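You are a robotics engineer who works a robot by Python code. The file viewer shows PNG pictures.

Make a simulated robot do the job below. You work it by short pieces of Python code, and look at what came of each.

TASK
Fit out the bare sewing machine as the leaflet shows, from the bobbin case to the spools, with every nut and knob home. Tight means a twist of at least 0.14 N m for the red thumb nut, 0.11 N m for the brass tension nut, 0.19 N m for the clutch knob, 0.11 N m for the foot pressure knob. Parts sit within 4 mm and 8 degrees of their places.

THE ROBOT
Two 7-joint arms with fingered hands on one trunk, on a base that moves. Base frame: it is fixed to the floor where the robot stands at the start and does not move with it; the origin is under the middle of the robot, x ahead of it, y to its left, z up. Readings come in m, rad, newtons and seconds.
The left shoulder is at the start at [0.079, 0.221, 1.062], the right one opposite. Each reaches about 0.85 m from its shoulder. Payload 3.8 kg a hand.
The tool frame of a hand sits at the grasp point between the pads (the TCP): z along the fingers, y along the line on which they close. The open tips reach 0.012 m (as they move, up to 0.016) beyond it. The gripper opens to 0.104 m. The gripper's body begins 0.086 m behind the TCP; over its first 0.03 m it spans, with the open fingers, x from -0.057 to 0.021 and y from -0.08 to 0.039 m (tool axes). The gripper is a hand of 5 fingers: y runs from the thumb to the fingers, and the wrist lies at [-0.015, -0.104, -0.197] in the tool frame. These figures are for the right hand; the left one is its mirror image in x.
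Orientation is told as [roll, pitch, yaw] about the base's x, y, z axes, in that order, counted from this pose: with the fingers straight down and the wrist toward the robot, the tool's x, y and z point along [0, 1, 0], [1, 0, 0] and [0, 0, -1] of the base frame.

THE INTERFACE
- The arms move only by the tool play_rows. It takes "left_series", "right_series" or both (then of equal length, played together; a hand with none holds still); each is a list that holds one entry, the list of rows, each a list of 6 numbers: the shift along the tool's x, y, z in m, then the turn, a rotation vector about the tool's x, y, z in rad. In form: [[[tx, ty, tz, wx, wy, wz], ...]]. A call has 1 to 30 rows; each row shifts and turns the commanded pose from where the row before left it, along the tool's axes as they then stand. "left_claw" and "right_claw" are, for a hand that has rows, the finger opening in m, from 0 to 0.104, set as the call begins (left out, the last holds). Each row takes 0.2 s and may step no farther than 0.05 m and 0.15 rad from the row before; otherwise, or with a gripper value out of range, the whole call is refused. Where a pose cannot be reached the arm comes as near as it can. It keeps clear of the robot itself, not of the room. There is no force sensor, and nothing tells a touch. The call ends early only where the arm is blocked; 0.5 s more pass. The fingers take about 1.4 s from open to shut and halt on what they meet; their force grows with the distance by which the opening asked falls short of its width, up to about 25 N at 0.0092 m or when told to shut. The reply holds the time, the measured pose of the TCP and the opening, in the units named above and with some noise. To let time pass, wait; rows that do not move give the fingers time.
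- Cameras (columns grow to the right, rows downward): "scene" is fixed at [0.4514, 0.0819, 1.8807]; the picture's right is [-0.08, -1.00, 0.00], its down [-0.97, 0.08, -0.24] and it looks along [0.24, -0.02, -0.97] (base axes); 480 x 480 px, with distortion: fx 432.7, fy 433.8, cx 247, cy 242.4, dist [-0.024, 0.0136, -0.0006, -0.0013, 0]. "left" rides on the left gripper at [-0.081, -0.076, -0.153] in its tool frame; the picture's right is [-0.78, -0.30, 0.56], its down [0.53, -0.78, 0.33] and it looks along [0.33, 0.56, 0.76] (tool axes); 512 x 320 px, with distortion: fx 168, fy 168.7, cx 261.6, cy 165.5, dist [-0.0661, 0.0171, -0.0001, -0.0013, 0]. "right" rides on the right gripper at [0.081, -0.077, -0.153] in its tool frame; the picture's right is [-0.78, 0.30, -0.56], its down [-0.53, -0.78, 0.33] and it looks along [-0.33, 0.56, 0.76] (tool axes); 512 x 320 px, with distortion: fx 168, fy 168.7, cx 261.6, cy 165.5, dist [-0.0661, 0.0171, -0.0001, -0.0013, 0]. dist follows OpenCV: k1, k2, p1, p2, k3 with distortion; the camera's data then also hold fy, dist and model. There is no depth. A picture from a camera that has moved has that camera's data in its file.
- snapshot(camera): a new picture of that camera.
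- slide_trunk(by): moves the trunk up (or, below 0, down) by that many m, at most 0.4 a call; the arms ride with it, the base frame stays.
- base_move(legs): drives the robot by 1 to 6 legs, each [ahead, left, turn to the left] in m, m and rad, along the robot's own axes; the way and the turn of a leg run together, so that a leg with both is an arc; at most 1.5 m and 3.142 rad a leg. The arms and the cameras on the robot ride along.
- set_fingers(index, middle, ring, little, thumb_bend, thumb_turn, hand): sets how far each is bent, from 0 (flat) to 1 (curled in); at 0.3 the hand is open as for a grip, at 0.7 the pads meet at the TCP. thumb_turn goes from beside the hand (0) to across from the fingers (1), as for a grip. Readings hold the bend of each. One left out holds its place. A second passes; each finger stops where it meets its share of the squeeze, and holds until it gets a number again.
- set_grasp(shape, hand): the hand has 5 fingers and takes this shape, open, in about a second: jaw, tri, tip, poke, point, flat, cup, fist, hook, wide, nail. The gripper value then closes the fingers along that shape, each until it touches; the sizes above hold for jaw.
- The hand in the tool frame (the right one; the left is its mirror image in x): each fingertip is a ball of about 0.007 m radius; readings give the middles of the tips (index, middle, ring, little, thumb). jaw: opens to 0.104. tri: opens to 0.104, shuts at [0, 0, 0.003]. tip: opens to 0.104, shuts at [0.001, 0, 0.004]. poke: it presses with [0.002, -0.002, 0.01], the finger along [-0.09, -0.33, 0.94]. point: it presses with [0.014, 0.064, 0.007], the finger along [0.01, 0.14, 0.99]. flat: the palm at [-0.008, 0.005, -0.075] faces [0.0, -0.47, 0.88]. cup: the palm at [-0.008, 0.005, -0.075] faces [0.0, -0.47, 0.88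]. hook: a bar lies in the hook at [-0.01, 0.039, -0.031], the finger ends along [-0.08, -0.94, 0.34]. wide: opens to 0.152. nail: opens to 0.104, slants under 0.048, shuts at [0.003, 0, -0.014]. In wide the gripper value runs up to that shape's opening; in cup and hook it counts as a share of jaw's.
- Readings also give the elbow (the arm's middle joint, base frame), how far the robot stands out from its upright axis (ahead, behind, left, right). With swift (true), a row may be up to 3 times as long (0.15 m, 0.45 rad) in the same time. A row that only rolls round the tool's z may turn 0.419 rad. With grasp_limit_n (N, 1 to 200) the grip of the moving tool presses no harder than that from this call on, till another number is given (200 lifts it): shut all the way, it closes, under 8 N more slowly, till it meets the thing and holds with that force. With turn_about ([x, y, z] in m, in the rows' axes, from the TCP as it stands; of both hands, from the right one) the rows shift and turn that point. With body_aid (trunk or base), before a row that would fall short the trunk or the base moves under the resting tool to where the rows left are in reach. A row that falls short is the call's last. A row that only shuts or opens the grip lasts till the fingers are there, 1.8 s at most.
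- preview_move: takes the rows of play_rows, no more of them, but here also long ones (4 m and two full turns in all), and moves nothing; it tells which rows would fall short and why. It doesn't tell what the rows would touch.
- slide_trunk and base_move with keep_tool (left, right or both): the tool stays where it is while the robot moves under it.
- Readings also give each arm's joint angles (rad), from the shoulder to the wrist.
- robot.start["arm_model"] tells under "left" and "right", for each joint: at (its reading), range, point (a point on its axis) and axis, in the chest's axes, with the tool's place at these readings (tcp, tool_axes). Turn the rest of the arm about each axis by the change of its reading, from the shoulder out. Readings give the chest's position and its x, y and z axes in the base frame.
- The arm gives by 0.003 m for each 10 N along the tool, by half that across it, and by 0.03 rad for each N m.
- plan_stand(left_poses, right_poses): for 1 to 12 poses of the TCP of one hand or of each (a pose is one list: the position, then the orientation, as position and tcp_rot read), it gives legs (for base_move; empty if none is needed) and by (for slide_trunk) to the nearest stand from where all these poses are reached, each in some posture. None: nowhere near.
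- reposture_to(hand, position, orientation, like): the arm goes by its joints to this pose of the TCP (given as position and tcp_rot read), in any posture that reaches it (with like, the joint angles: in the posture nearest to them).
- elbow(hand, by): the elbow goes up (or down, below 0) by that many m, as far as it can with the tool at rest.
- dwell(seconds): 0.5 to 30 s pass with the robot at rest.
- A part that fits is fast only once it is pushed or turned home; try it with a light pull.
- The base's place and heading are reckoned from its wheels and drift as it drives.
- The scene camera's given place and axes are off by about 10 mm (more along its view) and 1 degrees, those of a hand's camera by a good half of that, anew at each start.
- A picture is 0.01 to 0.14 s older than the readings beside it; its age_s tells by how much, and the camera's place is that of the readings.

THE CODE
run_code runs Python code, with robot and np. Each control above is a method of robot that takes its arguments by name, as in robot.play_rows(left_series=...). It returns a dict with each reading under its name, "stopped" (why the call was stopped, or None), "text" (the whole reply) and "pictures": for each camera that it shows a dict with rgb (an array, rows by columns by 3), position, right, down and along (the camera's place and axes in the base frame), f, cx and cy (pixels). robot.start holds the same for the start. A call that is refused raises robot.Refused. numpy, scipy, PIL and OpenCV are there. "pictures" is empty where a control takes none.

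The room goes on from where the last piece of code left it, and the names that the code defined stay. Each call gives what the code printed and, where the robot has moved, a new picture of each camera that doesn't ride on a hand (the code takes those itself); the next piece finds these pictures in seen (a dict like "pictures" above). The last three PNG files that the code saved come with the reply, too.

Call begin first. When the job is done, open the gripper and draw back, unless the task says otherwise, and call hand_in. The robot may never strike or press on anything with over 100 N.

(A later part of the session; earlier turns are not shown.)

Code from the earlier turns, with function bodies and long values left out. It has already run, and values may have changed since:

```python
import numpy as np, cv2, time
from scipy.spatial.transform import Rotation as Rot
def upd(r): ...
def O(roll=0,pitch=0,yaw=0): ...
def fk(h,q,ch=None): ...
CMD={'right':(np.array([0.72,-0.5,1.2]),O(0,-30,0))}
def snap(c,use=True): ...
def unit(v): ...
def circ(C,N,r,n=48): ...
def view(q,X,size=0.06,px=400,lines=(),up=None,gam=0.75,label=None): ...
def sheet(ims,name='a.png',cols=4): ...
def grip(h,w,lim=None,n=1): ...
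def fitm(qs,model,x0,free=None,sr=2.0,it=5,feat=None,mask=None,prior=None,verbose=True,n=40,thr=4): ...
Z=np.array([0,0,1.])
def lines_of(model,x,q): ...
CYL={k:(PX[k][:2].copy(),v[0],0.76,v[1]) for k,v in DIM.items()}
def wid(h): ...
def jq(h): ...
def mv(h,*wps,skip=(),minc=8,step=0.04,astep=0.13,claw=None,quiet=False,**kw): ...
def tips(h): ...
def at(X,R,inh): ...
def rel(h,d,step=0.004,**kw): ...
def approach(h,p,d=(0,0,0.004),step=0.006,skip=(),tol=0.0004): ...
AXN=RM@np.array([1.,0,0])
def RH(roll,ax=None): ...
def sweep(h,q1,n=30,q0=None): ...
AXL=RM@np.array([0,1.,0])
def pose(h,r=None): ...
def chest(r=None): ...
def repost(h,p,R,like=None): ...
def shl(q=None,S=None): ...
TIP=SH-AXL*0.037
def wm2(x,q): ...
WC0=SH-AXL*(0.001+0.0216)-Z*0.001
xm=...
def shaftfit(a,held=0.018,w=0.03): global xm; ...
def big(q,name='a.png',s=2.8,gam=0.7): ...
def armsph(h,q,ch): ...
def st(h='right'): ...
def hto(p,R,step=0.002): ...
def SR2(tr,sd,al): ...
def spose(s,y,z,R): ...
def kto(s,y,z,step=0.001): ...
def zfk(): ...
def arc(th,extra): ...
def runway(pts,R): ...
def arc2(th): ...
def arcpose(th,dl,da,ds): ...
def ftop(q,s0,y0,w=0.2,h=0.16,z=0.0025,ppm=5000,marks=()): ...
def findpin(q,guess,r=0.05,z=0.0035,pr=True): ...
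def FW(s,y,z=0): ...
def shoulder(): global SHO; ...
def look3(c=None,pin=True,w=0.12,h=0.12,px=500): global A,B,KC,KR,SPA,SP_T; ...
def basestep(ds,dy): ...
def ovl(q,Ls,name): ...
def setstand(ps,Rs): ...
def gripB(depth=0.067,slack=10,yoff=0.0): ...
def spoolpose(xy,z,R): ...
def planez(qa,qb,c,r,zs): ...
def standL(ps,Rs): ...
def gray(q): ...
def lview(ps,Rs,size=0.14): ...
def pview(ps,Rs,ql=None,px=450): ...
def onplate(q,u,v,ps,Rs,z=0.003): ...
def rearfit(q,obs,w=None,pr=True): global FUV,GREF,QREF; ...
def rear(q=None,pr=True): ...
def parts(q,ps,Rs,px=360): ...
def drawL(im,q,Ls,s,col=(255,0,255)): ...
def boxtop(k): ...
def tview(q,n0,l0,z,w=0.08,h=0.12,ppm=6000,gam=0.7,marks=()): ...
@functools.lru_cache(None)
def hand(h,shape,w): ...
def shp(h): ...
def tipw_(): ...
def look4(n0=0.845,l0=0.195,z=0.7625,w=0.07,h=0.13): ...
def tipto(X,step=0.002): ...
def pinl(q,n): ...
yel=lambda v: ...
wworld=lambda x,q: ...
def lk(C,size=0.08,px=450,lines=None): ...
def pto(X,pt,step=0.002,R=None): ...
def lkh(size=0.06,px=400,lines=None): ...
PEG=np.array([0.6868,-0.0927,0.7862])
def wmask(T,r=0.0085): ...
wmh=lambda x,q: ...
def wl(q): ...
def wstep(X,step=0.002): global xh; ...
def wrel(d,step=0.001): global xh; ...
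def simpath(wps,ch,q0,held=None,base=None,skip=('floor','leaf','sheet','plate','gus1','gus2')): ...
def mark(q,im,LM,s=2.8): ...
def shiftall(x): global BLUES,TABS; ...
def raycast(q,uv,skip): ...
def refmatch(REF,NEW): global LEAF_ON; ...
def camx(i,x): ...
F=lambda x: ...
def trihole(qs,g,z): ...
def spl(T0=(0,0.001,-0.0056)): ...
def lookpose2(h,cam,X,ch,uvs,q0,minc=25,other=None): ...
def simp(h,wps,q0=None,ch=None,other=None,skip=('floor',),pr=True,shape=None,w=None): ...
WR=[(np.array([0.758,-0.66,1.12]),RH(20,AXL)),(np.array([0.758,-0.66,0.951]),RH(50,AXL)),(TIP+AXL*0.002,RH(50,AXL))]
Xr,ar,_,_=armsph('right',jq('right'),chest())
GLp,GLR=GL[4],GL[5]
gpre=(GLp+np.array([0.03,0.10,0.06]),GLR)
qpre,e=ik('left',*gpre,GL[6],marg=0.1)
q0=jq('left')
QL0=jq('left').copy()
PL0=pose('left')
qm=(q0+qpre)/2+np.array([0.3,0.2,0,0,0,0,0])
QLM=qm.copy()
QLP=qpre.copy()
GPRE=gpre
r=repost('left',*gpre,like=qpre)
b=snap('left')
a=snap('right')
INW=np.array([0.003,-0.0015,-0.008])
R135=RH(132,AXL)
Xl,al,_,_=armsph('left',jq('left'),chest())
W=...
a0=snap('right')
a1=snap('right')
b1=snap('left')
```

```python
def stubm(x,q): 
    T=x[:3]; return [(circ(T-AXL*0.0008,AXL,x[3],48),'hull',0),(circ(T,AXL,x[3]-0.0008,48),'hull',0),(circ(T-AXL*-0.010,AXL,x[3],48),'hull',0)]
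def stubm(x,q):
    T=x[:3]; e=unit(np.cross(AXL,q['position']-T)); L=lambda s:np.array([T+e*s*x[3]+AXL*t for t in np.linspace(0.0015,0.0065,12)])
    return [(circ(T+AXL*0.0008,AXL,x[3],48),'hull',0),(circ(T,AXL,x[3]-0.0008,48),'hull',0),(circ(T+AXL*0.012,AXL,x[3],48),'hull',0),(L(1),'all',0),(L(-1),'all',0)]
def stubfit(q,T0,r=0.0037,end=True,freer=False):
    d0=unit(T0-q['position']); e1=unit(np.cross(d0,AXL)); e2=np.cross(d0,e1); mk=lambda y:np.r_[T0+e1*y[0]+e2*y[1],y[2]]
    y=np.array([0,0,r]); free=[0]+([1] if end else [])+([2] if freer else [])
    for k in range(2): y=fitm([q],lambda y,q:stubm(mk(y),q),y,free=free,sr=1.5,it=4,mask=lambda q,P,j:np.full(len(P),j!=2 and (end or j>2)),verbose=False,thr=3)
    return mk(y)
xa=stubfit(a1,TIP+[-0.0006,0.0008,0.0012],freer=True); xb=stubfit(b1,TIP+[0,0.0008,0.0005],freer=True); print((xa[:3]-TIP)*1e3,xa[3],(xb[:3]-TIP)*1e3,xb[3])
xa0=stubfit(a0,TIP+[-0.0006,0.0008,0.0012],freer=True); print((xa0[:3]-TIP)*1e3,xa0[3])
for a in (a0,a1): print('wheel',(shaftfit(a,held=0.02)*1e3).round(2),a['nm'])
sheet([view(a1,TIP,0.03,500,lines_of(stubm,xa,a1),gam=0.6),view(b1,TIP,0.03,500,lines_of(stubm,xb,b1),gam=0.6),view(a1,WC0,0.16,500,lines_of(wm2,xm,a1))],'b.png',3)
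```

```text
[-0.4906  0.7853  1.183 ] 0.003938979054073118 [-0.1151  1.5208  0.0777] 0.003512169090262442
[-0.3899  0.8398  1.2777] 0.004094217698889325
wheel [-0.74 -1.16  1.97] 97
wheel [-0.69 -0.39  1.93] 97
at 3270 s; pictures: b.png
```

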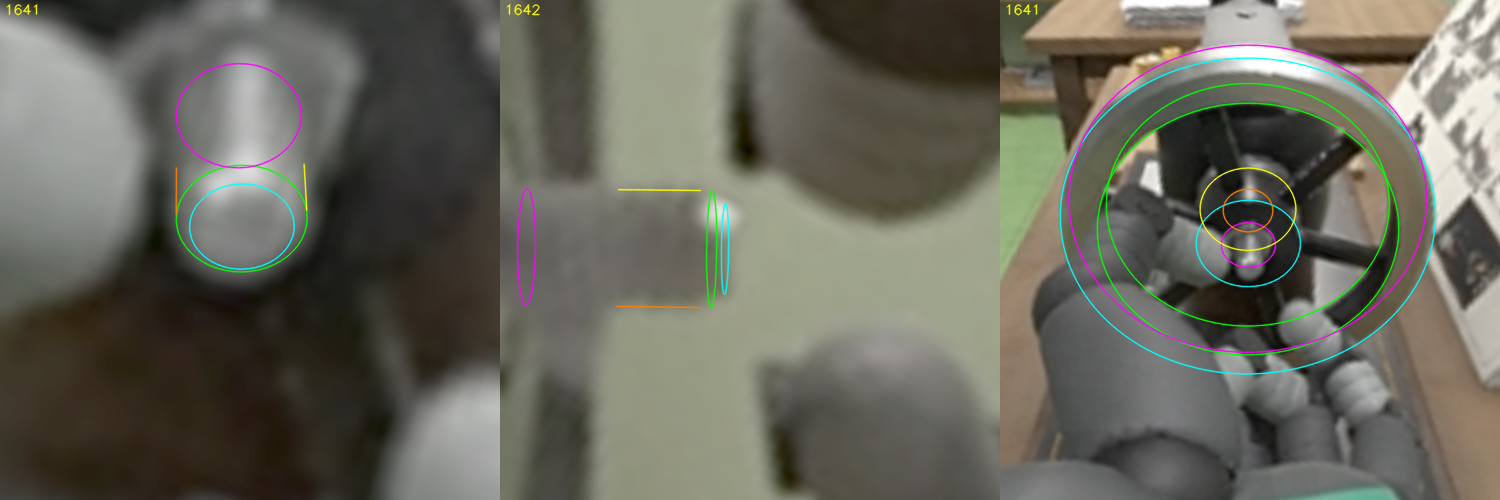

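```python
TIPA=(xa[:3]+xa0[:3])/2; A1,B1=a1,b1; WSH=W
mv('right',W[1],step=0.01,skip=('shaft2','shaft','wheelM'),minc=3); mv('right',W[0],WR[1],step=0.02,skip=('shaft2',)); st('right')
def leftout():
    mv('left',GPRE,step=0.02,minc=25,quiet=True)
    assert sweep('left',QLM)[0][0]>40; repost('left',*fk('left',QLM)[:2],like=QLM)
    assert sweep('left',QL0)[0][0]>40; repost('left',*PL0,like=QL0); CMD['left']=PL0; st('left')
def leftin():
    assert sweep('left',QLM)[0][0]>40 and sweep('left',QLM)[1]>60; repost('left',*fk('left',QLM)[:2],like=QLM)
    assert sweep('left',QLP)[0][0]>40 and sweep('left',QLP)[1]>60; repost('left',*GPRE,like=QLP); CMD['left']=GPRE
    mv('left',(GLp,GLR),step=0.015,minc=25,quiet=True); st('left')
leftout()
PL1=(np.array([0.86,0.08,1.10]),O(0,-35,-20)); simp('left',[PL1]); mv('left',PL1,quiet=True); st('left')
Xl,al,_,_=armsph('left',jq('left'),chest()); Rp=O(0,0,20)
TOPEG=[WR[0],(np.array([0.75,-0.45,1.13]),O(45,-25,10)),(np.array([0.72,-0.20,1.08]),O(10,-10,20)),(np.array([0.69,-0.10,0.90]),Rp),(at(PEG-Z*0.0013,Rp,INW),Rp)]
simp('right',TOPEG,other=(Xl,al))
```

```text
mv right (33.4, 'collar', 'index') (64.2, 'wrist', 'index')
mv right (35.0, 'wheelM', 'index') (71.1, 'thumb', 'index')
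[ 0.758 -0.659  0.951] [ 90.2 -40.   -0.9] [ 0.73  0.52 -0.06  1.2   2.44 -1.4  -0.51] elb [ 0.39 -0.71  0.85] [(36, 'shaft2', 'index'), (49, 'shaft', 'index')] 1.072
[ 0.893 -0.08   1.096] [  0.2 -35.2 -34.7] [ 0.3   1.25  0.59  1.99  1.53 -1.02 -0.04] elb [0.51 0.16 0.99] [(132, 'side', 'arm'), (133, 'shirt', 'arm')] 1.0721
[0.86 0.08 1.1 ] [ -0. -35. -20.] e 0.0000 dq 0.06 [ 0.21  1.03  1.01  1.91  1.4  -1.33 -0.17] elb [0.49 0.14 0.93] (89, 'side') chest 275 other 999
[0.86  0.079 1.1  ] [ -0.3 -34.8 -20.1] [ 0.21  1.04  1.01  1.9   1.41 -1.33 -0.17] elb [0.49 0.14 0.94] [(91, 'side', 'arm'), (117, 'shirt', 'arm')] 1.0721
[ 0.758 -0.66   1.12 ] [ 90. -70.  -1.] e 0.0000 dq 0.05 [ 1.07  0.44 -0.    1.15  2.52 -1.48 -0.68] elb [ 0.46 -0.71  0.91] (37, 'shaft2') chest 169 other 292
[ 0.75 -0.45  1.13] [ 45. -25.  10.] e 0.0000 dq 0.16 [ 1.42  0.86 -0.67  2.03  1.6  -0.9   0.71] elb [ 0.42 -0.79  1.01] (90, 'wheelM') chest 159 other 292
[ 0.72 -0.2   1.08] [ 10. -10.  20.] e 0.0000 dq 0.08 [ 2.01  0.04 -1.18  1.75  1.17 -1.42  1.15] elb [ 0.57 -0.6   1.13] (89, 'hstud') chest 43 other 170
[ 0.69 -0.1   0.9 ] [ 0.  0. 20.] e 0.0012 dq 0.08 [ 1.99 -0.35 -1.57  1.51  1.11 -1.33  1.33] elb [ 0.57 -0.48  1.11] (78, 'head') chest 27 other 76
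[ 0.689 -0.095  0.777] [ 0.  0. 20.] e 0.0034 dq 0.09 [ 1.39 -0.35 -1.57  1.46  0.56 -1.41  1.19] elb [ 0.55 -0.47  0.95] (-14, 'washer') chest 40 other 66
at 3284 s; pictures: scene
```

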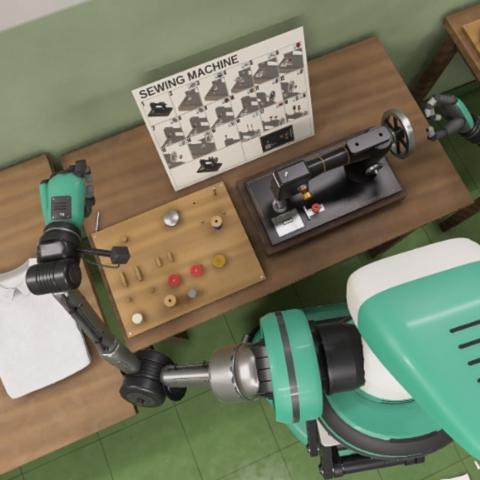

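```python
Rp=O(0,0,42)
TOPEG=[WR[0],(np.array([0.75,-0.45,1.13]),O(45,-25,15)),(np.array([0.71,-0.20,1.07]),O(10,-10,35)),(np.array([0.69,-0.10,0.90]),Rp)]
q_,w_,e_=simp('right',TOPEG+[(at(PEG-Z*0.0013,Rp,INW),Rp)],other=(Xl,al))
grip('right',0.042,200)
mv('right',*TOPEG,step=0.03); st('right')
WQ=[]
for d in ([0.03,-0.03,0.06],[-0.02,-0.02,0.05],[0,0,0.03]):
    mv('right',(at(PEG+d,Rp,INW),Rp),step=0.015,quiet=True,minc=3,skip=('washer','washerpeg')); grip('right',0.042); WQ.append(snap('right'))
xw=np.r_[PEG,0.0157]
for k in range(2): xw=fitm(WQ,wworld,xw,feat=yel,sr=2)
print([q['nm'] for q in WQ]); st('right')
sheet([view(q,xw[:3],0.06,400,lines_of(wworld,xw,q)) for q in WQ],'b.png',3)
```

```text
[ 0.758 -0.66   1.12 ] [ 90. -70.  -1.] e 0.0000 dq 0.05 [ 1.07  0.44 -0.    1.15  2.52 -1.48 -0.68] elb [ 0.46 -0.71  0.91] (37, 'shaft2') chest 169 other 292
[ 0.75 -0.45  1.13] [ 45. -25.  15.] e 0.0000 dq 0.14 [ 1.4   0.81 -0.64  1.96  1.71 -0.95  0.57] elb [ 0.43 -0.78  1.  ] (90, 'wheelM') chest 174 other 292
[ 0.71 -0.2   1.07] [ 10. -10.  35.] e 0.0000 dq 0.07 [ 1.93  0.1  -1.15  1.77  1.28 -1.29  0.87] elb [ 0.57 -0.61  1.11] (83, 'hstud') chest 65 other 169
[ 0.69 -0.1   0.9 ] [ 0.  0. 42.] e 0.0000 dq 0.04 [ 1.84 -0.26 -1.49  1.54  1.11 -1.21  0.87] elb [ 0.58 -0.51  1.07] (81, 'head') chest 55 other 63
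[ 0.69  -0.094  0.777] [ 0.  0. 42.] e 0.0000 dq 0.03 [ 1.66 -0.29 -1.72  1.48  0.91 -1.03  0.96] elb [ 0.58 -0.5   1.02] (-16, 'washer') chest 65 other 62
mv right (40.8, 'shaft2', 'thumb') (167.9, 'cam', 'cam')
[ 0.689 -0.099  0.899] [ 0.2  0.3 41.9] [ 1.97 -0.26 -1.57  1.53  1.23 -1.1   0.92] elb [ 0.58 -0.51  1.11] [(92, 'blue', 'ring'), (101, 'washerpeg', 'index')] 1.0737
fit [ 0.6874 -0.0928  0.7859  0.0155] n 196 med px 0.13
fit [ 0.6874 -0.0928  0.7859  0.0155] n 196 med px 0.13
[48, 57, 42]
[ 0.69  -0.092  0.808] [-0.1  0.2 41.9] [ 1.63 -0.28 -1.61  1.5   0.91 -1.13  0.9 ] elb [ 0.57 -0.5   1.01] [(9, 'washerpeg', 'index'), (10, 'washer', 'index')] 1.0717
at 3296 s; pictures: scene, b.png
```

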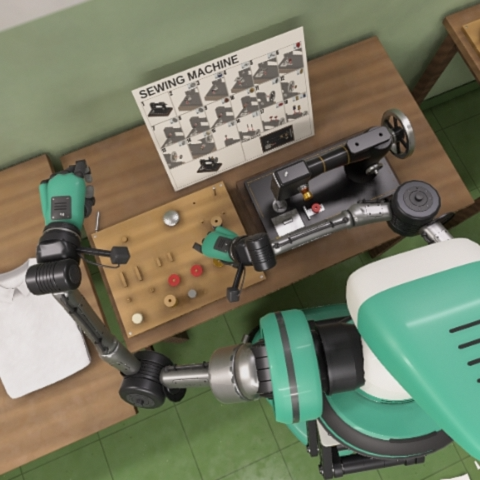

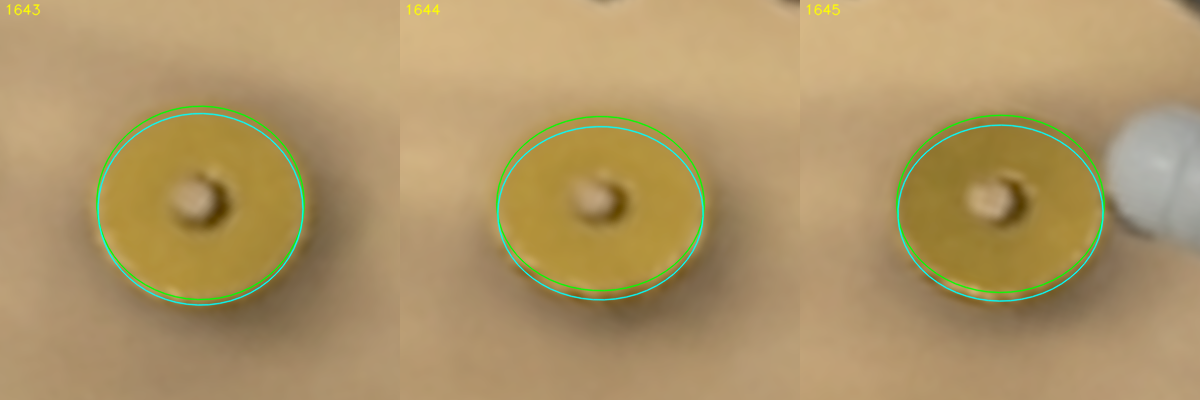

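```python
ims=[]; WT=xw[:3].copy(); NPc=np.array([0.0026,-0.001,-0.0143])
a=approach('right',at(WT+Z*0.0050,Rp,NPc),d=(0,0,0.006),tol=0.0003)
print('pinch-top',((a['vp']+a['vR']@NPc-WT)*1e3).round(2),(tips('right')[[0,4]]*1e3).round(1).tolist()); ims.append(view(a,WT,0.06,400))
grip('right',0.0,5); grip('right',0.0,5,3); a=snap('right'); ims.append(view(a,WT,0.06,400)); print(wid('right'),(tips('right')[[0,4]]*1e3).round(1).tolist())
rel('right',[0,0,0.008],step=0.002); a=snap('right'); ims.append(view(a,WT+Z*0.008,0.06,400)); print(wid('right'),(tips('right')[[0,4]]*1e3).round(1).tolist())
xh=np.array([0.0026,-0.001,-0.0075,0,0,0.0159,0.0027,0.00425]); xh=fitm([a],wmh,xh,free=[0,1,3,4],mask=wmask(tips('right')[[0,4]],0.009),sr=2); ims.append(view(a,WT+Z*0.008,0.06,400,lines_of(wmh,xh,a)))
sheet(ims,'b.png',4)
```

```text
settle err mm [ 0.56  0.85 -0.19] nm 34 it 2
pinch-top [-0.54 -0.81  5.19] [[0.8, 28.9, -14.7], [2.2, -28.8, -15.4]]
0.0249 [[3.0, 19.0, -14.8], [3.0, -21.0, -15.3]]
0.0244 [[3.0, 19.0, -14.8], [3.0, -21.0, -15.3]]
fit [ 0.0048 -0.001  -0.0075  0.0052  0.0517  0.0159  0.0027  0.0043] n 70 med px 0.23
at 3303 s; pictures: scene, b.png
```

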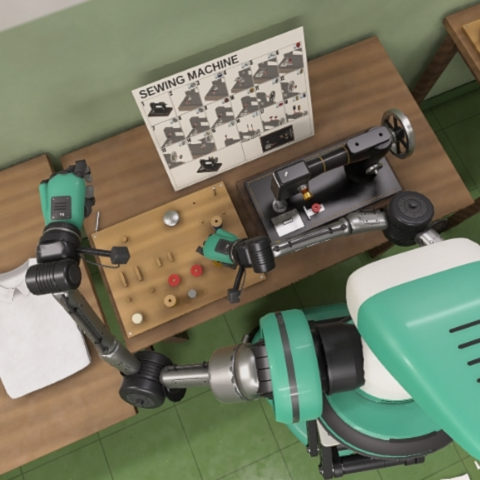

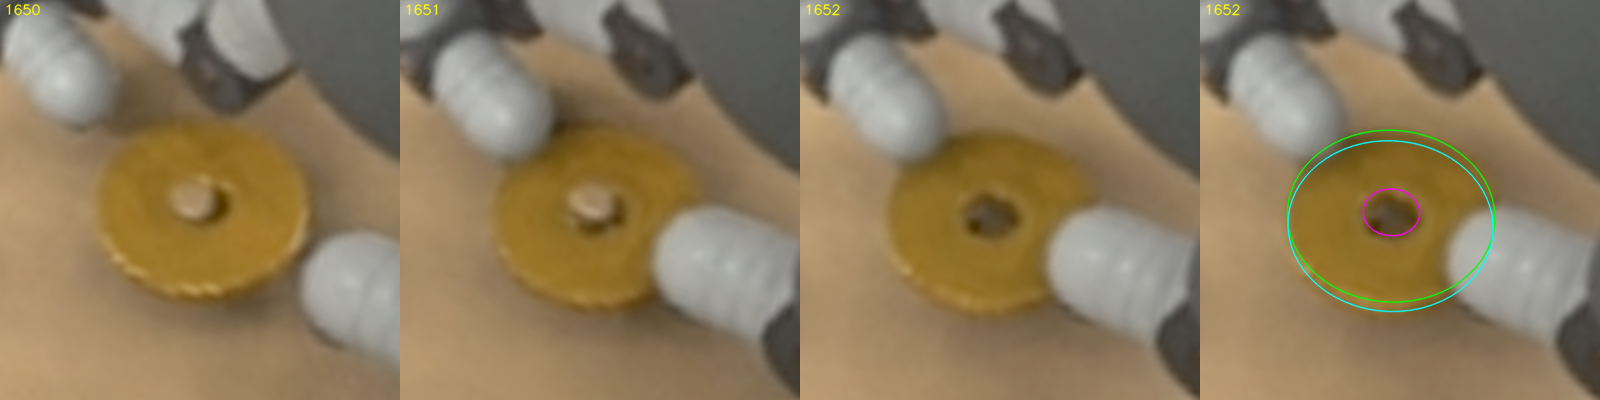

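```python
ims=[]
def wlook(lab=''):
    global xh
    a=snap('right'); T=tips('right')[[0,4]]; xh=fitm([a],wmh,xh,free=[0,1,3,4],mask=wmask(T,0.009),sr=2,verbose=False); C=a['vp']+a['vR']@xh[:3]
    print(lab,a['id'],'C-WT',((C-WT)*1e3).round(1),'xh',(xh[:2]*1e3).round(1),xh[3:5].round(2),'w %.1f'%(wid('right')*1e3),(T*1e3).round(1).tolist(),'off',((a['vp']-CMD['right'][0])*1e3).round(1))
    ims.append(view(a,a['vp']+a['vR']@np.array([0.003,-0.001,-0.0075]),0.055,330,label=lab)); return a,C
upd(robot.dwell(seconds=10)); a,C=wlook('10s')
R_=CMD['right'][1]; xd,yd=R_[:,0],R_[:,1]
rel('right',WT+xd*0.0025+Z*0.005-C,step=0.002); a,C=wlook('x+2.5')
for i in range(4): rel('right',[0,0,-0.001],step=0.001); a,C=wlook('dn%d'%i)
rel('right',[0,0,0.005],step=0.002); a,C=wlook('up')
sheet(ims,'b.png',4)
```

```text
10s 1653 C-WT [-1.4  1.1  6.2] xh [ 4.4 -1.1] [-0.04 -0.06] w 23.5 [[2.3, 18.8, -13.0], [1.6, -21.3, -14.9]] off [ 0.9  0.8 -0.1]
x+2.5 1654 C-WT [-1.4  1.7  5.1] xh [ 4.4 -1.1] [-0.03 -0.04] w 23.5 [[2.3, 18.8, -13.0], [1.6, -21.3, -14.9]] off [1.2 0.7 0. ]
dn0 1655 C-WT [-3.5  1.4  4.3] xh [ 5.  -1.7] [ 0.09 -0.06] w 23.5 [[2.3, 18.8, -13.0], [1.6, -21.3, -14.9]] off [-0.1  0.2  0.2]
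dn1 1656 C-WT [-3.4  1.5  4.1] xh [ 5.1 -1.7] [ 0.1  -0.02] w 23.6 [[2.3, 18.8, -13.0], [1.6, -21.3, -14.9]] off [0.2 0.4 1. ]
dn2 1657 C-WT [-2.2  1.3  3.8] xh [ 4.3 -1.2] [-0.02  0.01] w 23.8 [[2.3, 18.8, -13.0], [1.6, -21.3, -14.9]] off [0.4 0.4 1.8]
dn3 1658 C-WT [-2.3  1.3  3.6] xh [ 4.4 -1.3] [-0.02  0.02] w 23.9 [[1.9, 19.3, -13.4], [1.6, -21.3, -14.9]] off [0.5 0.4 2.6]
up 1659 C-WT [-2.   1.   5.8] xh [ 4.2 -1.2] [-0.08 -0.03] w 23.8 [[1.8, 19.1, -12.8], [1.6, -21.3, -14.9]] off [ 0.6  0.1 -0.2]
at 3317 s; pictures: scene, b.png
```

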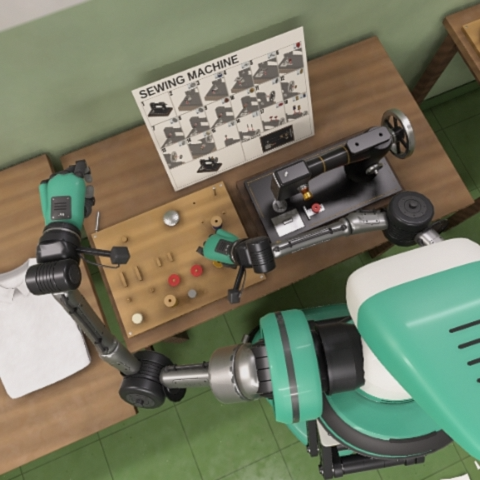

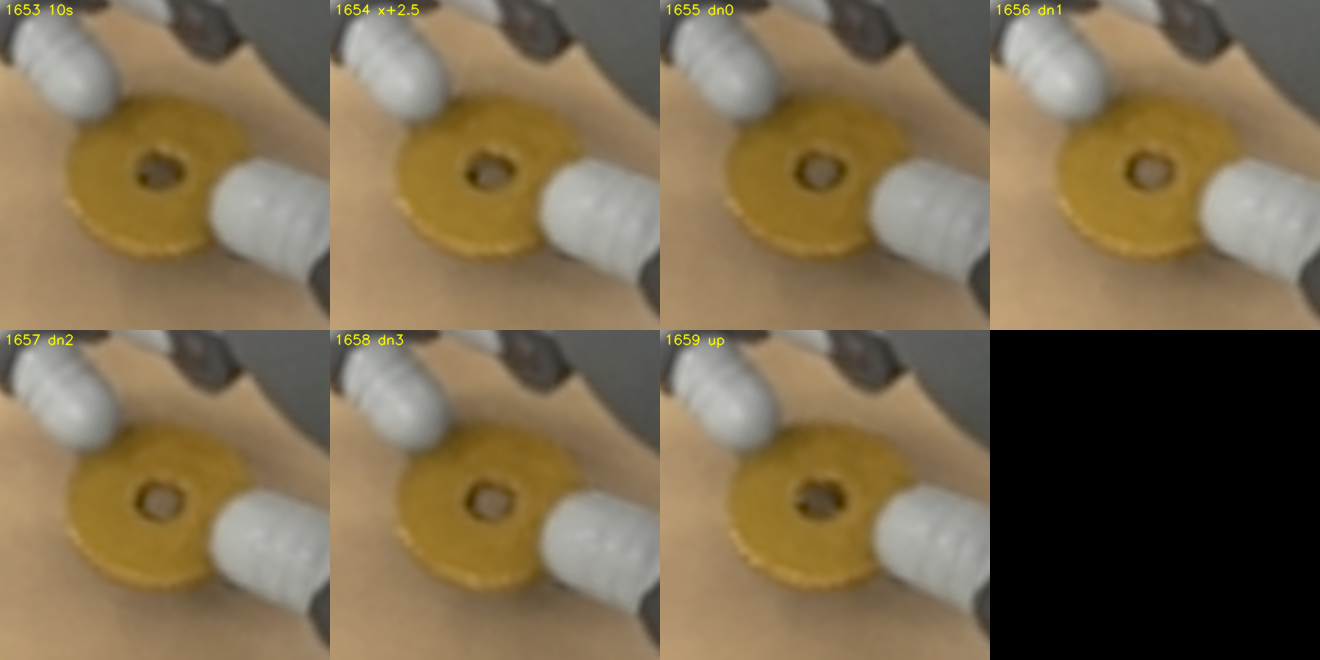

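```python
ims=[]; CYL.pop('washer',None)
rel('right',[0,0,0.03],step=0.008)
mv('right',*TOPEG[::-1],step=0.025,astep=0.1); a,C=wlook('top')
INW=np.array([0.0043,-0.0012,-0.0075])
mv('right',WR[1],step=0.025); mv('right',(at(TIP-AXL*0.04,RH(90,AXL),INW),RH(90,AXL)),(at(TIP-AXL*0.04,R135,INW),R135),step=0.02,astep=0.1,skip=('shaft2',)); a,C=wlook('shaft'); st('right')
mv('left',PL0,quiet=True); leftin()
mv('right',(at(TIPA-AXL*0.009,R135,INW),R135),step=0.006,skip=('shaft2','shaft','wheelM'),minc=3); a,C=wlook('near'); b=snap('left',False)
ims=[view(a,TIPA,0.06,600,gam=0.6),view(b,TIP,0.06,600,gam=0.6)]; sheet(ims,'b.png',2)
```

```text
mv right (31.3, 'washerpeg', 'index') (161.2, 'cam', 'arm')
top 1660 C-WT [  64.3 -574.   332.9] xh [ 6.4 -2.5] [-0.22 -0.03] w 21.9 [[1.7, 17.9, -12.6], [1.5, -21.5, -13.5]] off [ 0.7  0.7 -1. ]
mv right (38.4, 'shaft2', 'thumb') (686.9, 'index', 'cam')
mv right (35.5, 'wheelM', 'index') (702.0, 'thumb', 'cam')
shaft 1661 C-WT [  71.3 -558.4  167. ] xh [ 6.9 -2.2] [-0.28  0.  ] w 21.9 [[1.7, 17.9, -12.6], [1.5, -21.5, -13.5]] off [-0.8  0.8 -1. ]
[ 0.755 -0.644  0.946] [89.6 42.1 -1. ] [ 0.91  1.   -0.47  1.53  2.13 -1.25  1.04] elb [ 0.35 -0.8   0.94] [(22, 'shaft2', 'index'), (35, 'wheelM', 'index')] 1.0717
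[ 0.769 -0.625  1.066] [ 88.9  -6.1 -67.3] [ 1.91 -0.29 -1.62  1.39  0.06 -1.69  0.15] elb [ 0.64 -0.29  1.09] [(47, 'wheelM', 'thumb'), (82, 'head', 'arm')] 1.0732
mv right (26.7, 'collar', 'index') (59.7, 'wrist', 'index')
near 1662 C-WT [  71.3 -526.6  168.7] xh [ 6.6 -2.6] [-0.31  0.04] w 22.6 [[3.2, 18.1, -13.0], [1.5, -21.5, -13.5]] off [-0.1  0.8 -0.7]
at 3342 s; pictures: scene, b.png
```

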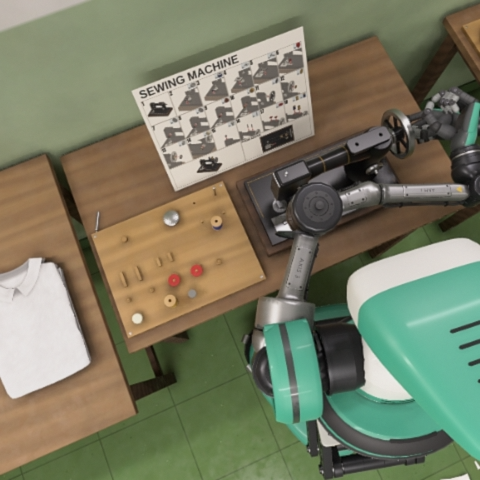

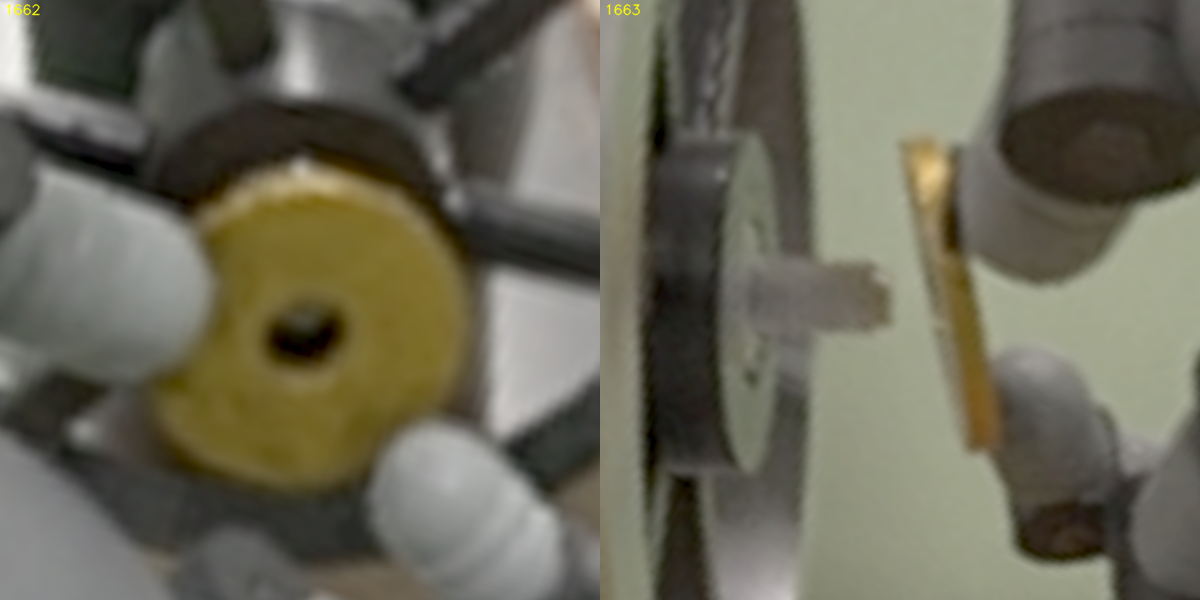

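```python
def wjm(x,q):
    C=q['T']+x[0]*AXN+x[1]*AXL+x[2]*Z; z=unit(AXL+x[3]*AXN+x[4]*Z); t=x[6]
    L=[(circ(C-z*t/2,z,x[5],72),'hull',1),(circ(C+z*t/2,z,x[5],72),'hull',1)]
    return L
def ballmask(a,r=0.0095):
    T=a['vp']+a['tips'][[0,4]]@a['vR'].T; K=a['vp']+np.array([[0.002,-0.034,-0.016],[0.002,-0.046,-0.017],[0.004,0.028,-0.017]])@a['vR'].T; T=np.vstack([T,K]); rr=np.array([r,r,0.011,0.012,0.009])
    def m(q,P,j):
        v=q['position']-P; v/=np.linalg.norm(v,axis=1)[:,None]; D=T[None]-P[:,None]; s=(D*v[:,None]).sum(2); dist=np.linalg.norm(D-s[...,None]*v[:,None],axis=2)
        return ((dist>rr)|(s<-0.004)).all(1) if q['cam']=='left' else (dist>rr*0.9).all(1)
    return m
yel2=lambda v:(v[...,0]-v[...,2])*1.0
def wmeas(xj,a=None,b=None,end=True,pr=True):
    global TIPB
    a=a or snap('right'); b=b or snap('left',False); a['tips']=tips('right').copy(); a['T']=TIPA
    tb=stubfit(b,TIPB,r=0.00355,end=end)[:3]; b['T']=tb-AXL*0.0005; TIPB=tb
    for k in range(2): xj=fitm([a,b],wjm,xj,free=[0,1,2,3,4],feat=yel2,sr=2.5 if k==0 else 1.3,mask=ballmask(a),verbose=False,thr=8)
    C=TIPA+xj[0]*AXN+xj[1]*AXL+xj[2]*Z; inh=a['vR'].T@(C-a['vp'])
    if pr: print(a['id'],'d n,ax,z',(xj[:3]*1e3).round(2),'tilt n,z',np.degrees(xj[3:5]).round(1),'inh',(inh*1e3).round(1),'tipB',((tb-TIP)*1e3).round(1),'nm',a['nm'],'w %.1f'%(wid('right')*1e3),'off',((a['vp']-CMD['right'][0])*1e3).round(1))
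    hole=lambda q:[circ(q['T']+xj[0]*AXN+xj[1]*AXL+xj[2]*Z-AXL*0.0014,unit(AXL+xj[3]*AXN+xj[4]*Z),0.00425),circ(q['T'],AXL,0.0035)]
    return xj,a,b,[view(a,TIPA,0.05,400,lines_of(wjm,xj,a)+hole(a),gam=0.6),view(b,TIP,0.05,400,lines_of(wjm,xj,b)+hole(b),gam=0.6),view(a,TIPA,0.025,400,gam=0.6),view(b,TIP,0.025,400,gam=0.6)]
TIPB=xb[:3].copy()
xj=np.array([0.001,-0.0065,0.0005,0.1,-0.2,0.0156,0.0028])
xj,a,b,im=wmeas(xj,a,b); sheet(im,'b.png',4)
```

```text
1662 d n,ax,z [ 0.46 -5.97  0.64] tilt n,z [ -5.  -12.6] inh [ 5.7 -1.6 -5.3] tipB [-0.1  1.1  0.3] nm 96 w 22.6 off [-0.1  0.8 -0.7]
at 3342 s; pictures: b.png
```

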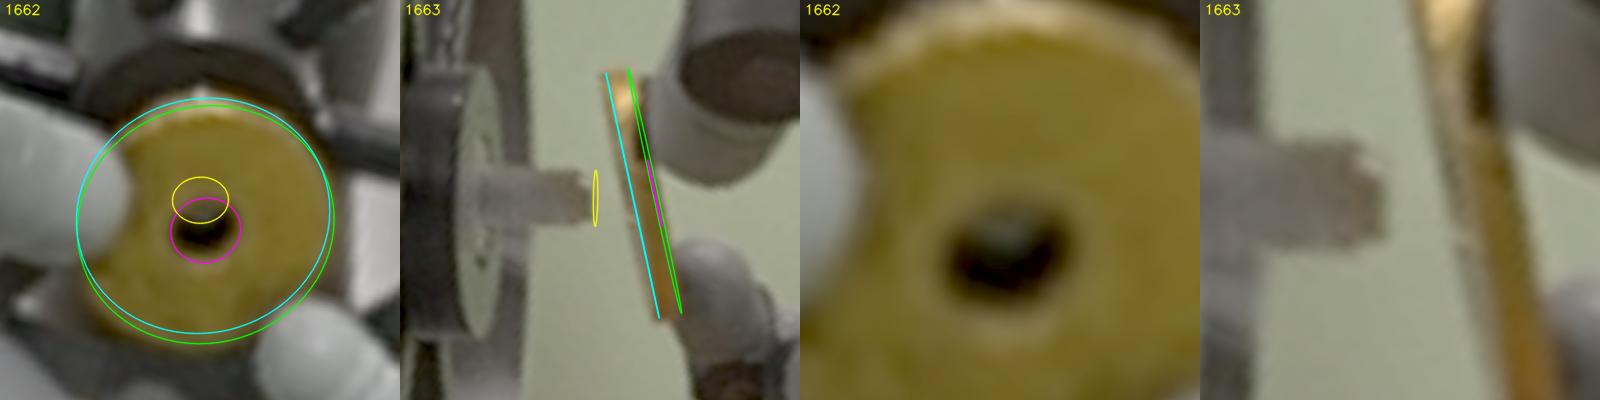

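```python
def wgo(xj,a,dax,tilt=None,step=0.002,gain=1.0):
    C=TIPA+xj[0]*AXN+xj[1]*AXL+xj[2]*Z; tl=xj[3:5] if tilt is None else np.array(tilt)
    dR=Rot.align_vectors([AXL],[unit(AXL+tl[0]*AXN+tl[1]*Z)])[0].as_matrix(); p,R=CMD['right']
    C1=C+(-xj[0]*AXN-xj[2]*Z)*gain+AXL*(dax-xj[1]); p1=C1+dR@(a['vp']-C)+(p-a['vp']); hto(p1,dR@R,step)
    x=xj.copy(); x[[0,2]]*=1-gain; x[1]=dax; x[3:5]-=tl; return x
xj=wgo(xj,a,-0.0045,tilt=[np.radians(-6),np.radians(-12.4)])
xj,a,b,im=wmeas(xj); sheet(im,'b.png',4); st('right')
```

```text
1664 d n,ax,z [-0.15 -4.35 -0.38] tilt n,z [-3.8  2.1] inh [ 6.  -1.5 -5. ] tipB [-0.   1.2  0.3] nm 84 w 22.4 off [-0.6  0.7 -1.2]
[ 0.757 -0.608  0.948] [106.2  41.4   4.4] [ 0.7   1.   -0.4   1.68  2.26 -1.01  1.09] elb [ 0.32 -0.79  0.93] [(-2, 'shaft2', 'index'), (-1, 'wheelM', 'mid')] 1.0732
at 3344 s; pictures: scene, b.png
```

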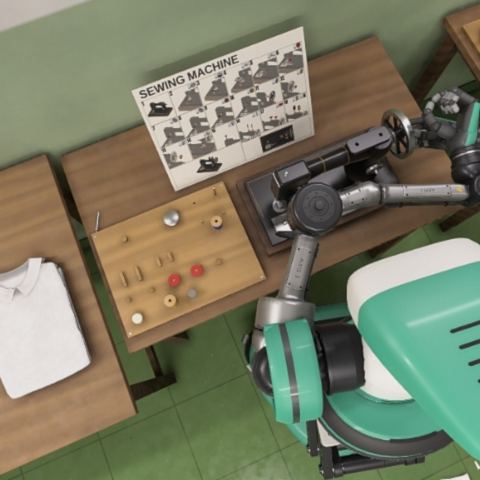

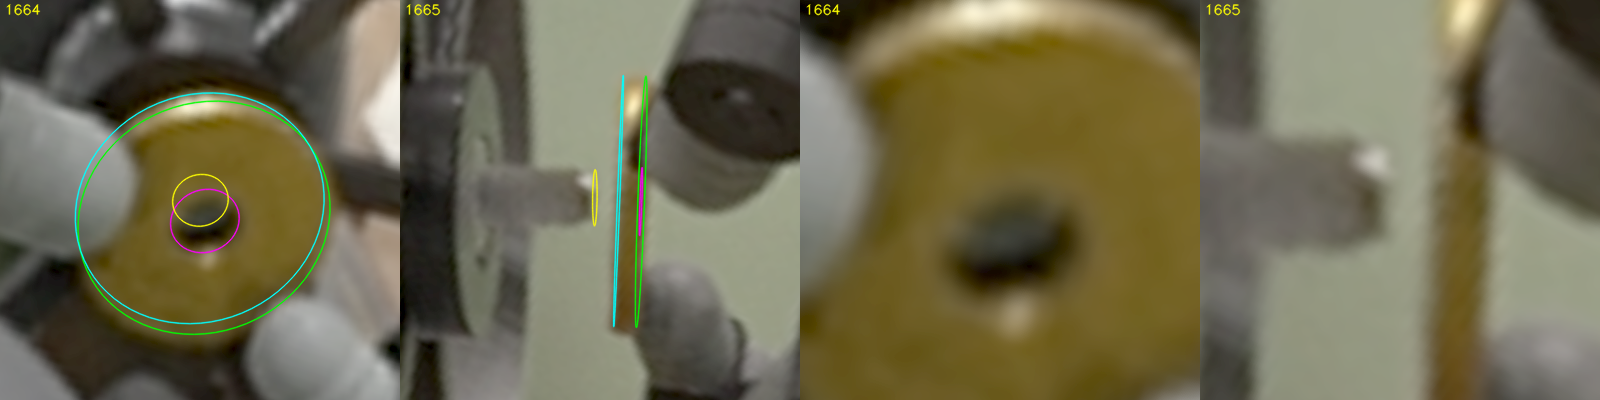

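```python
d0=unit(TIPA-A1['position']); eu=unit(Z-d0*d0[2]); TIPA=TIPA-eu*0.0006
xj[5]=0.0158
xj,a,b,im0=wmeas(xj,a,b)
xj=wgo(xj,a,-0.0022,tilt=[np.radians(-1.5),np.radians(1.5)],step=0.001)
xj,a,b,im=wmeas(xj,end=True); sheet(im0+im,'b.png',4)
```

```text
1664 d n,ax,z [-0.28 -4.07 -0.13] tilt n,z [-5.   1.7] inh [ 5.7 -1.5 -5.1] tipB [-0.   1.2  0.3] nm 84 w 22.4 off [-0.6  0.7 -1.2]
1666 d n,ax,z [-0.08 -2.87  0.51] tilt n,z [-3.4  0.4] inh [ 5.7 -1.3 -4.9] tipB [-0.   1.1  0.3] nm 82 w 22.4 off [-0.8 -0.1 -0.6]
at 3344 s; pictures: scene, b.png
```

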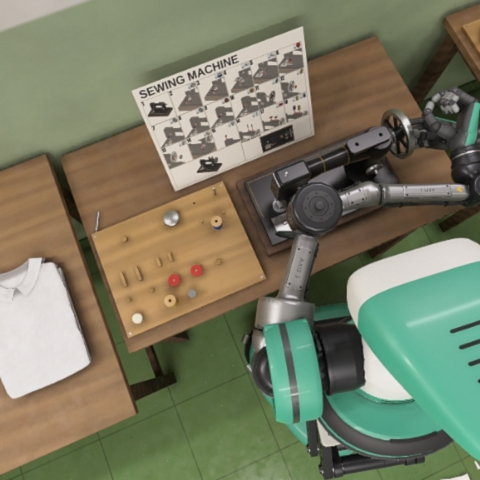

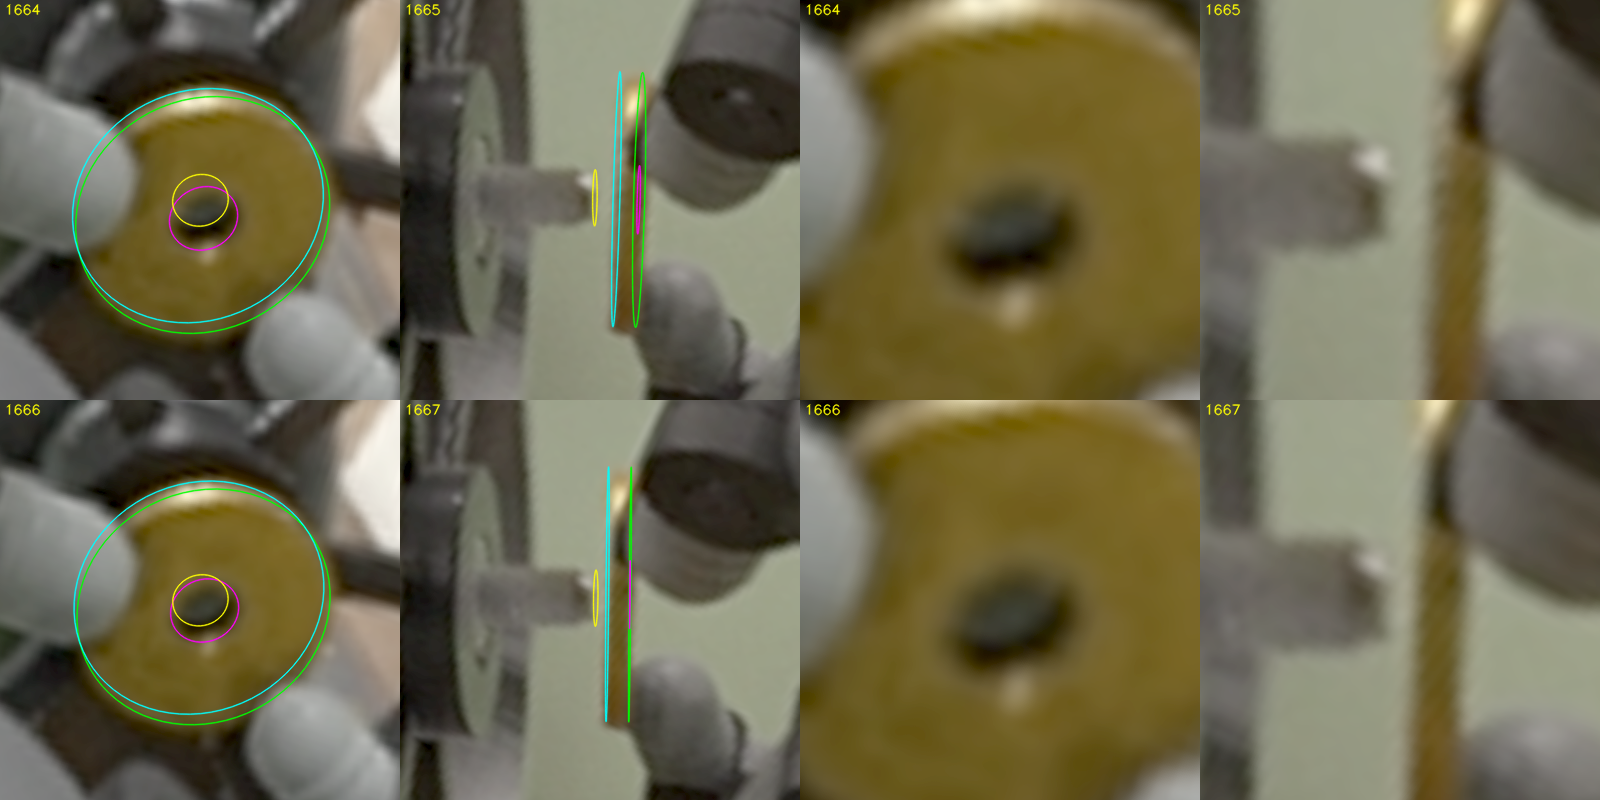

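```python
def wfeed(xj,d,n,lat=(0,0)):
    out=[]
    for i in range(n):
        p,R=CMD['right']; hto(p+AXL*d+(lat[0]*AXN+lat[1]*Z if i==0 else 0),R,0.001); x0=xj.copy(); xj=xj.copy(); xj[1]+=d
        xj,a,b,im=wmeas(xj,end=False); out.append(im)
        if np.abs(xj[3:5]-x0[3:5]).max()>np.radians(5): print('tilt!'); break
    return xj,a,b,out
xj,a,b,out=wfeed(xj,0.001,3)
sheet([i for im in out for i in im],'b.png',4)
```

```text
1668 d n,ax,z [-0.68 -1.1   1.41] tilt n,z [-2.4 -0.6] inh [ 5.4 -2.3 -4.2] tipB [-0.1  1.1  0.3] nm 81 w 21.4 off [-0.6 -0.1 -0.2]
1670 d n,ax,z [-0.4   0.1   0.59] tilt n,z [-2.8 -0.5] inh [ 5.2 -1.5 -4.4] tipB [-0.   1.1  0.3] nm 84 w 21.4 off [-0.7  0.2 -0.4]
1672 d n,ax,z [-0.53  1.55  1.1 ] tilt n,z [-1.6 -2. ] inh [ 5.3 -2.  -4.5] tipB [-0.1  1.1  0.2] nm 84 w 21.4 off [-0.6  0.8 -0.3]
at 3346 s; pictures: scene, b.png
```

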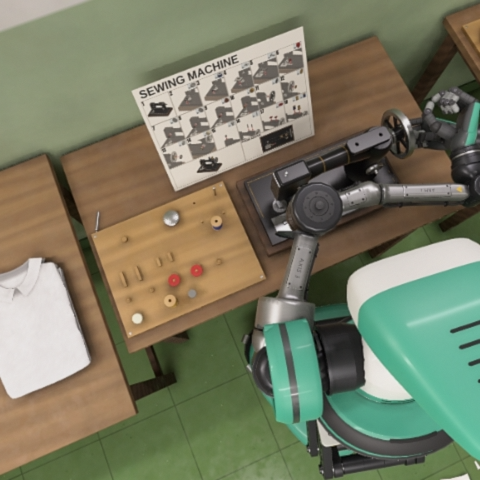

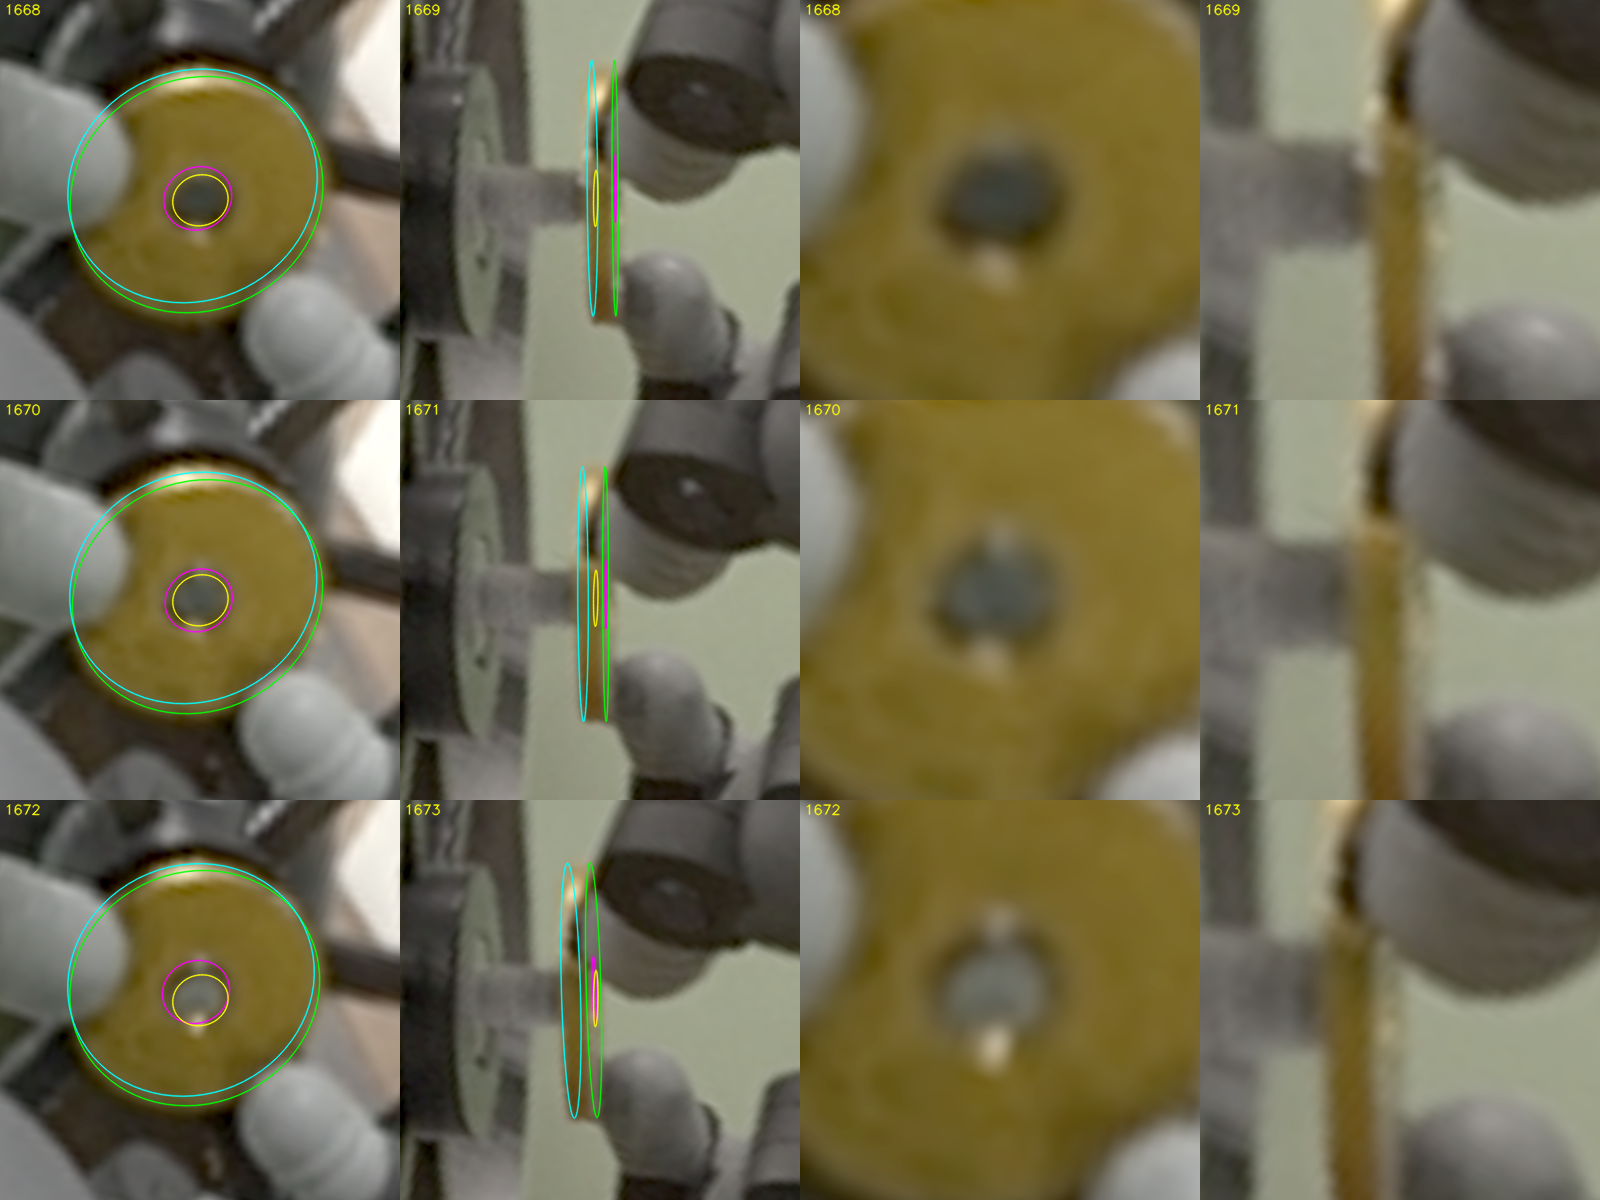

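```python
def wfeed2(d,n,lat=(0,0)):
    out=[]
    for i in range(n):
        p,R=CMD['right']; hto(p+AXL*d+(lat[0]*AXN+lat[1]*Z if i==0 else 0),R,0.001); a=snap('right'); b=snap('left',False)
        print(a['id'],'ax %.1f'%(1e3*(a['vp']+a['vR']@np.array([0.0053,-0.0018,-0.0045])-TIPA)@AXL),'off',((a['vp']-CMD['right'][0])*1e3).round(1),'w %.1f'%(wid('right')*1e3))
        out.append([view(a,TIPA+AXL*0.007,0.055,350,gam=0.6),view(b,TIP+AXL*0.007,0.055,350,gam=0.6)])
    return out
out=wfeed2(0.002,4,lat=(0.0002,-0.0004))
sheet([o[0] for o in out]+[o[1] for o in out],'b.png',4)
```

```text
1674 ax 2.4 off [-0.8 -0.3 -0.8] w 22.3
1676 ax 4.6 off [-0.2 -0.1 -0.7] w 22.3
1678 ax 7.0 off [-0.8  0.3 -0.6] w 22.3
1680 ax 9.2 off [-0.4  0.4 -0.7] w 22.3
at 3349 s; pictures: scene, b.png
```

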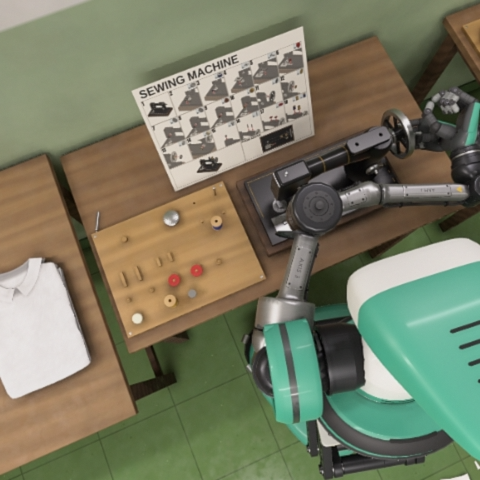

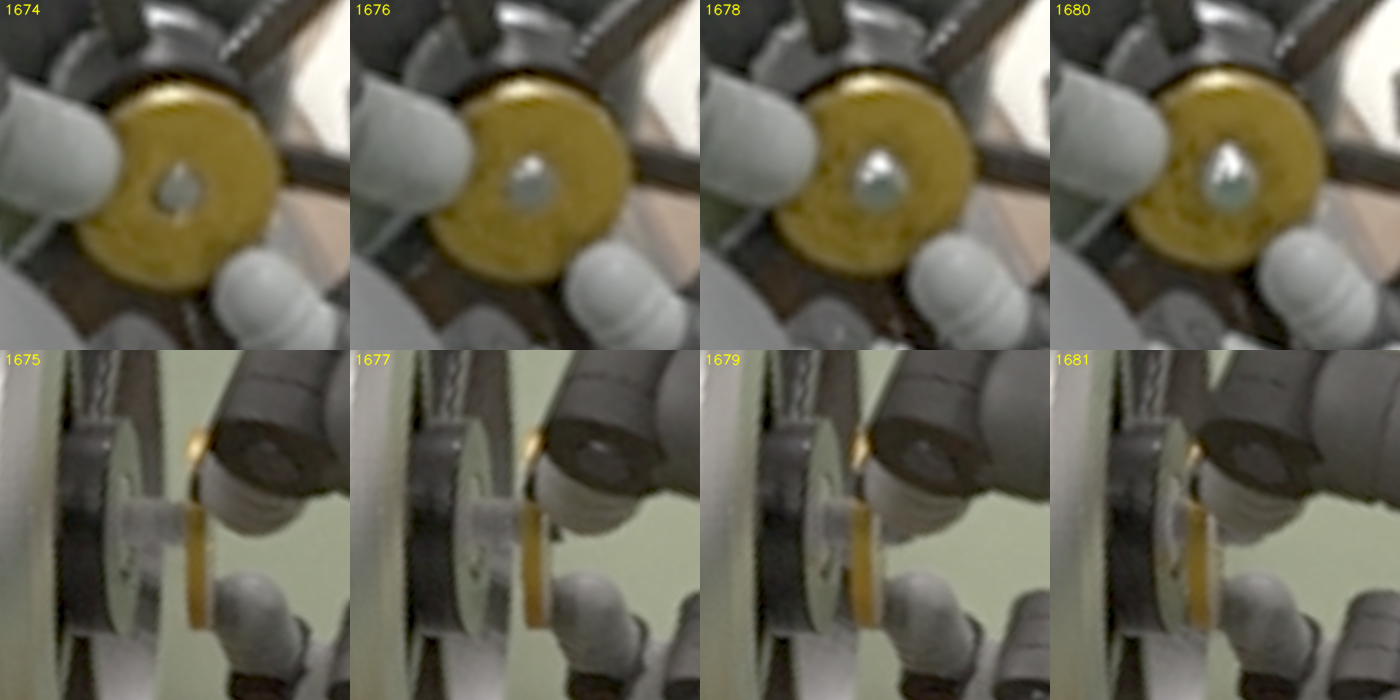

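```python
out=wfeed2(0.0015,4)
sheet([o[0] for o in out]+[o[1] for o in out],'b.png',4)
```

```text
1682 ax 10.3 off [-0.8  0.1 -0.9] w 22.3
1684 ax 11.6 off [-1.1 -0.1 -0.2] w 22.3
1686 ax 12.9 off [-1.1 -0.4 -1.1] w 23.5
1688 ax 13.8 off [-0.9 -0.9 -1. ] w 23.7
at 3352 s; pictures: scene, b.png
```

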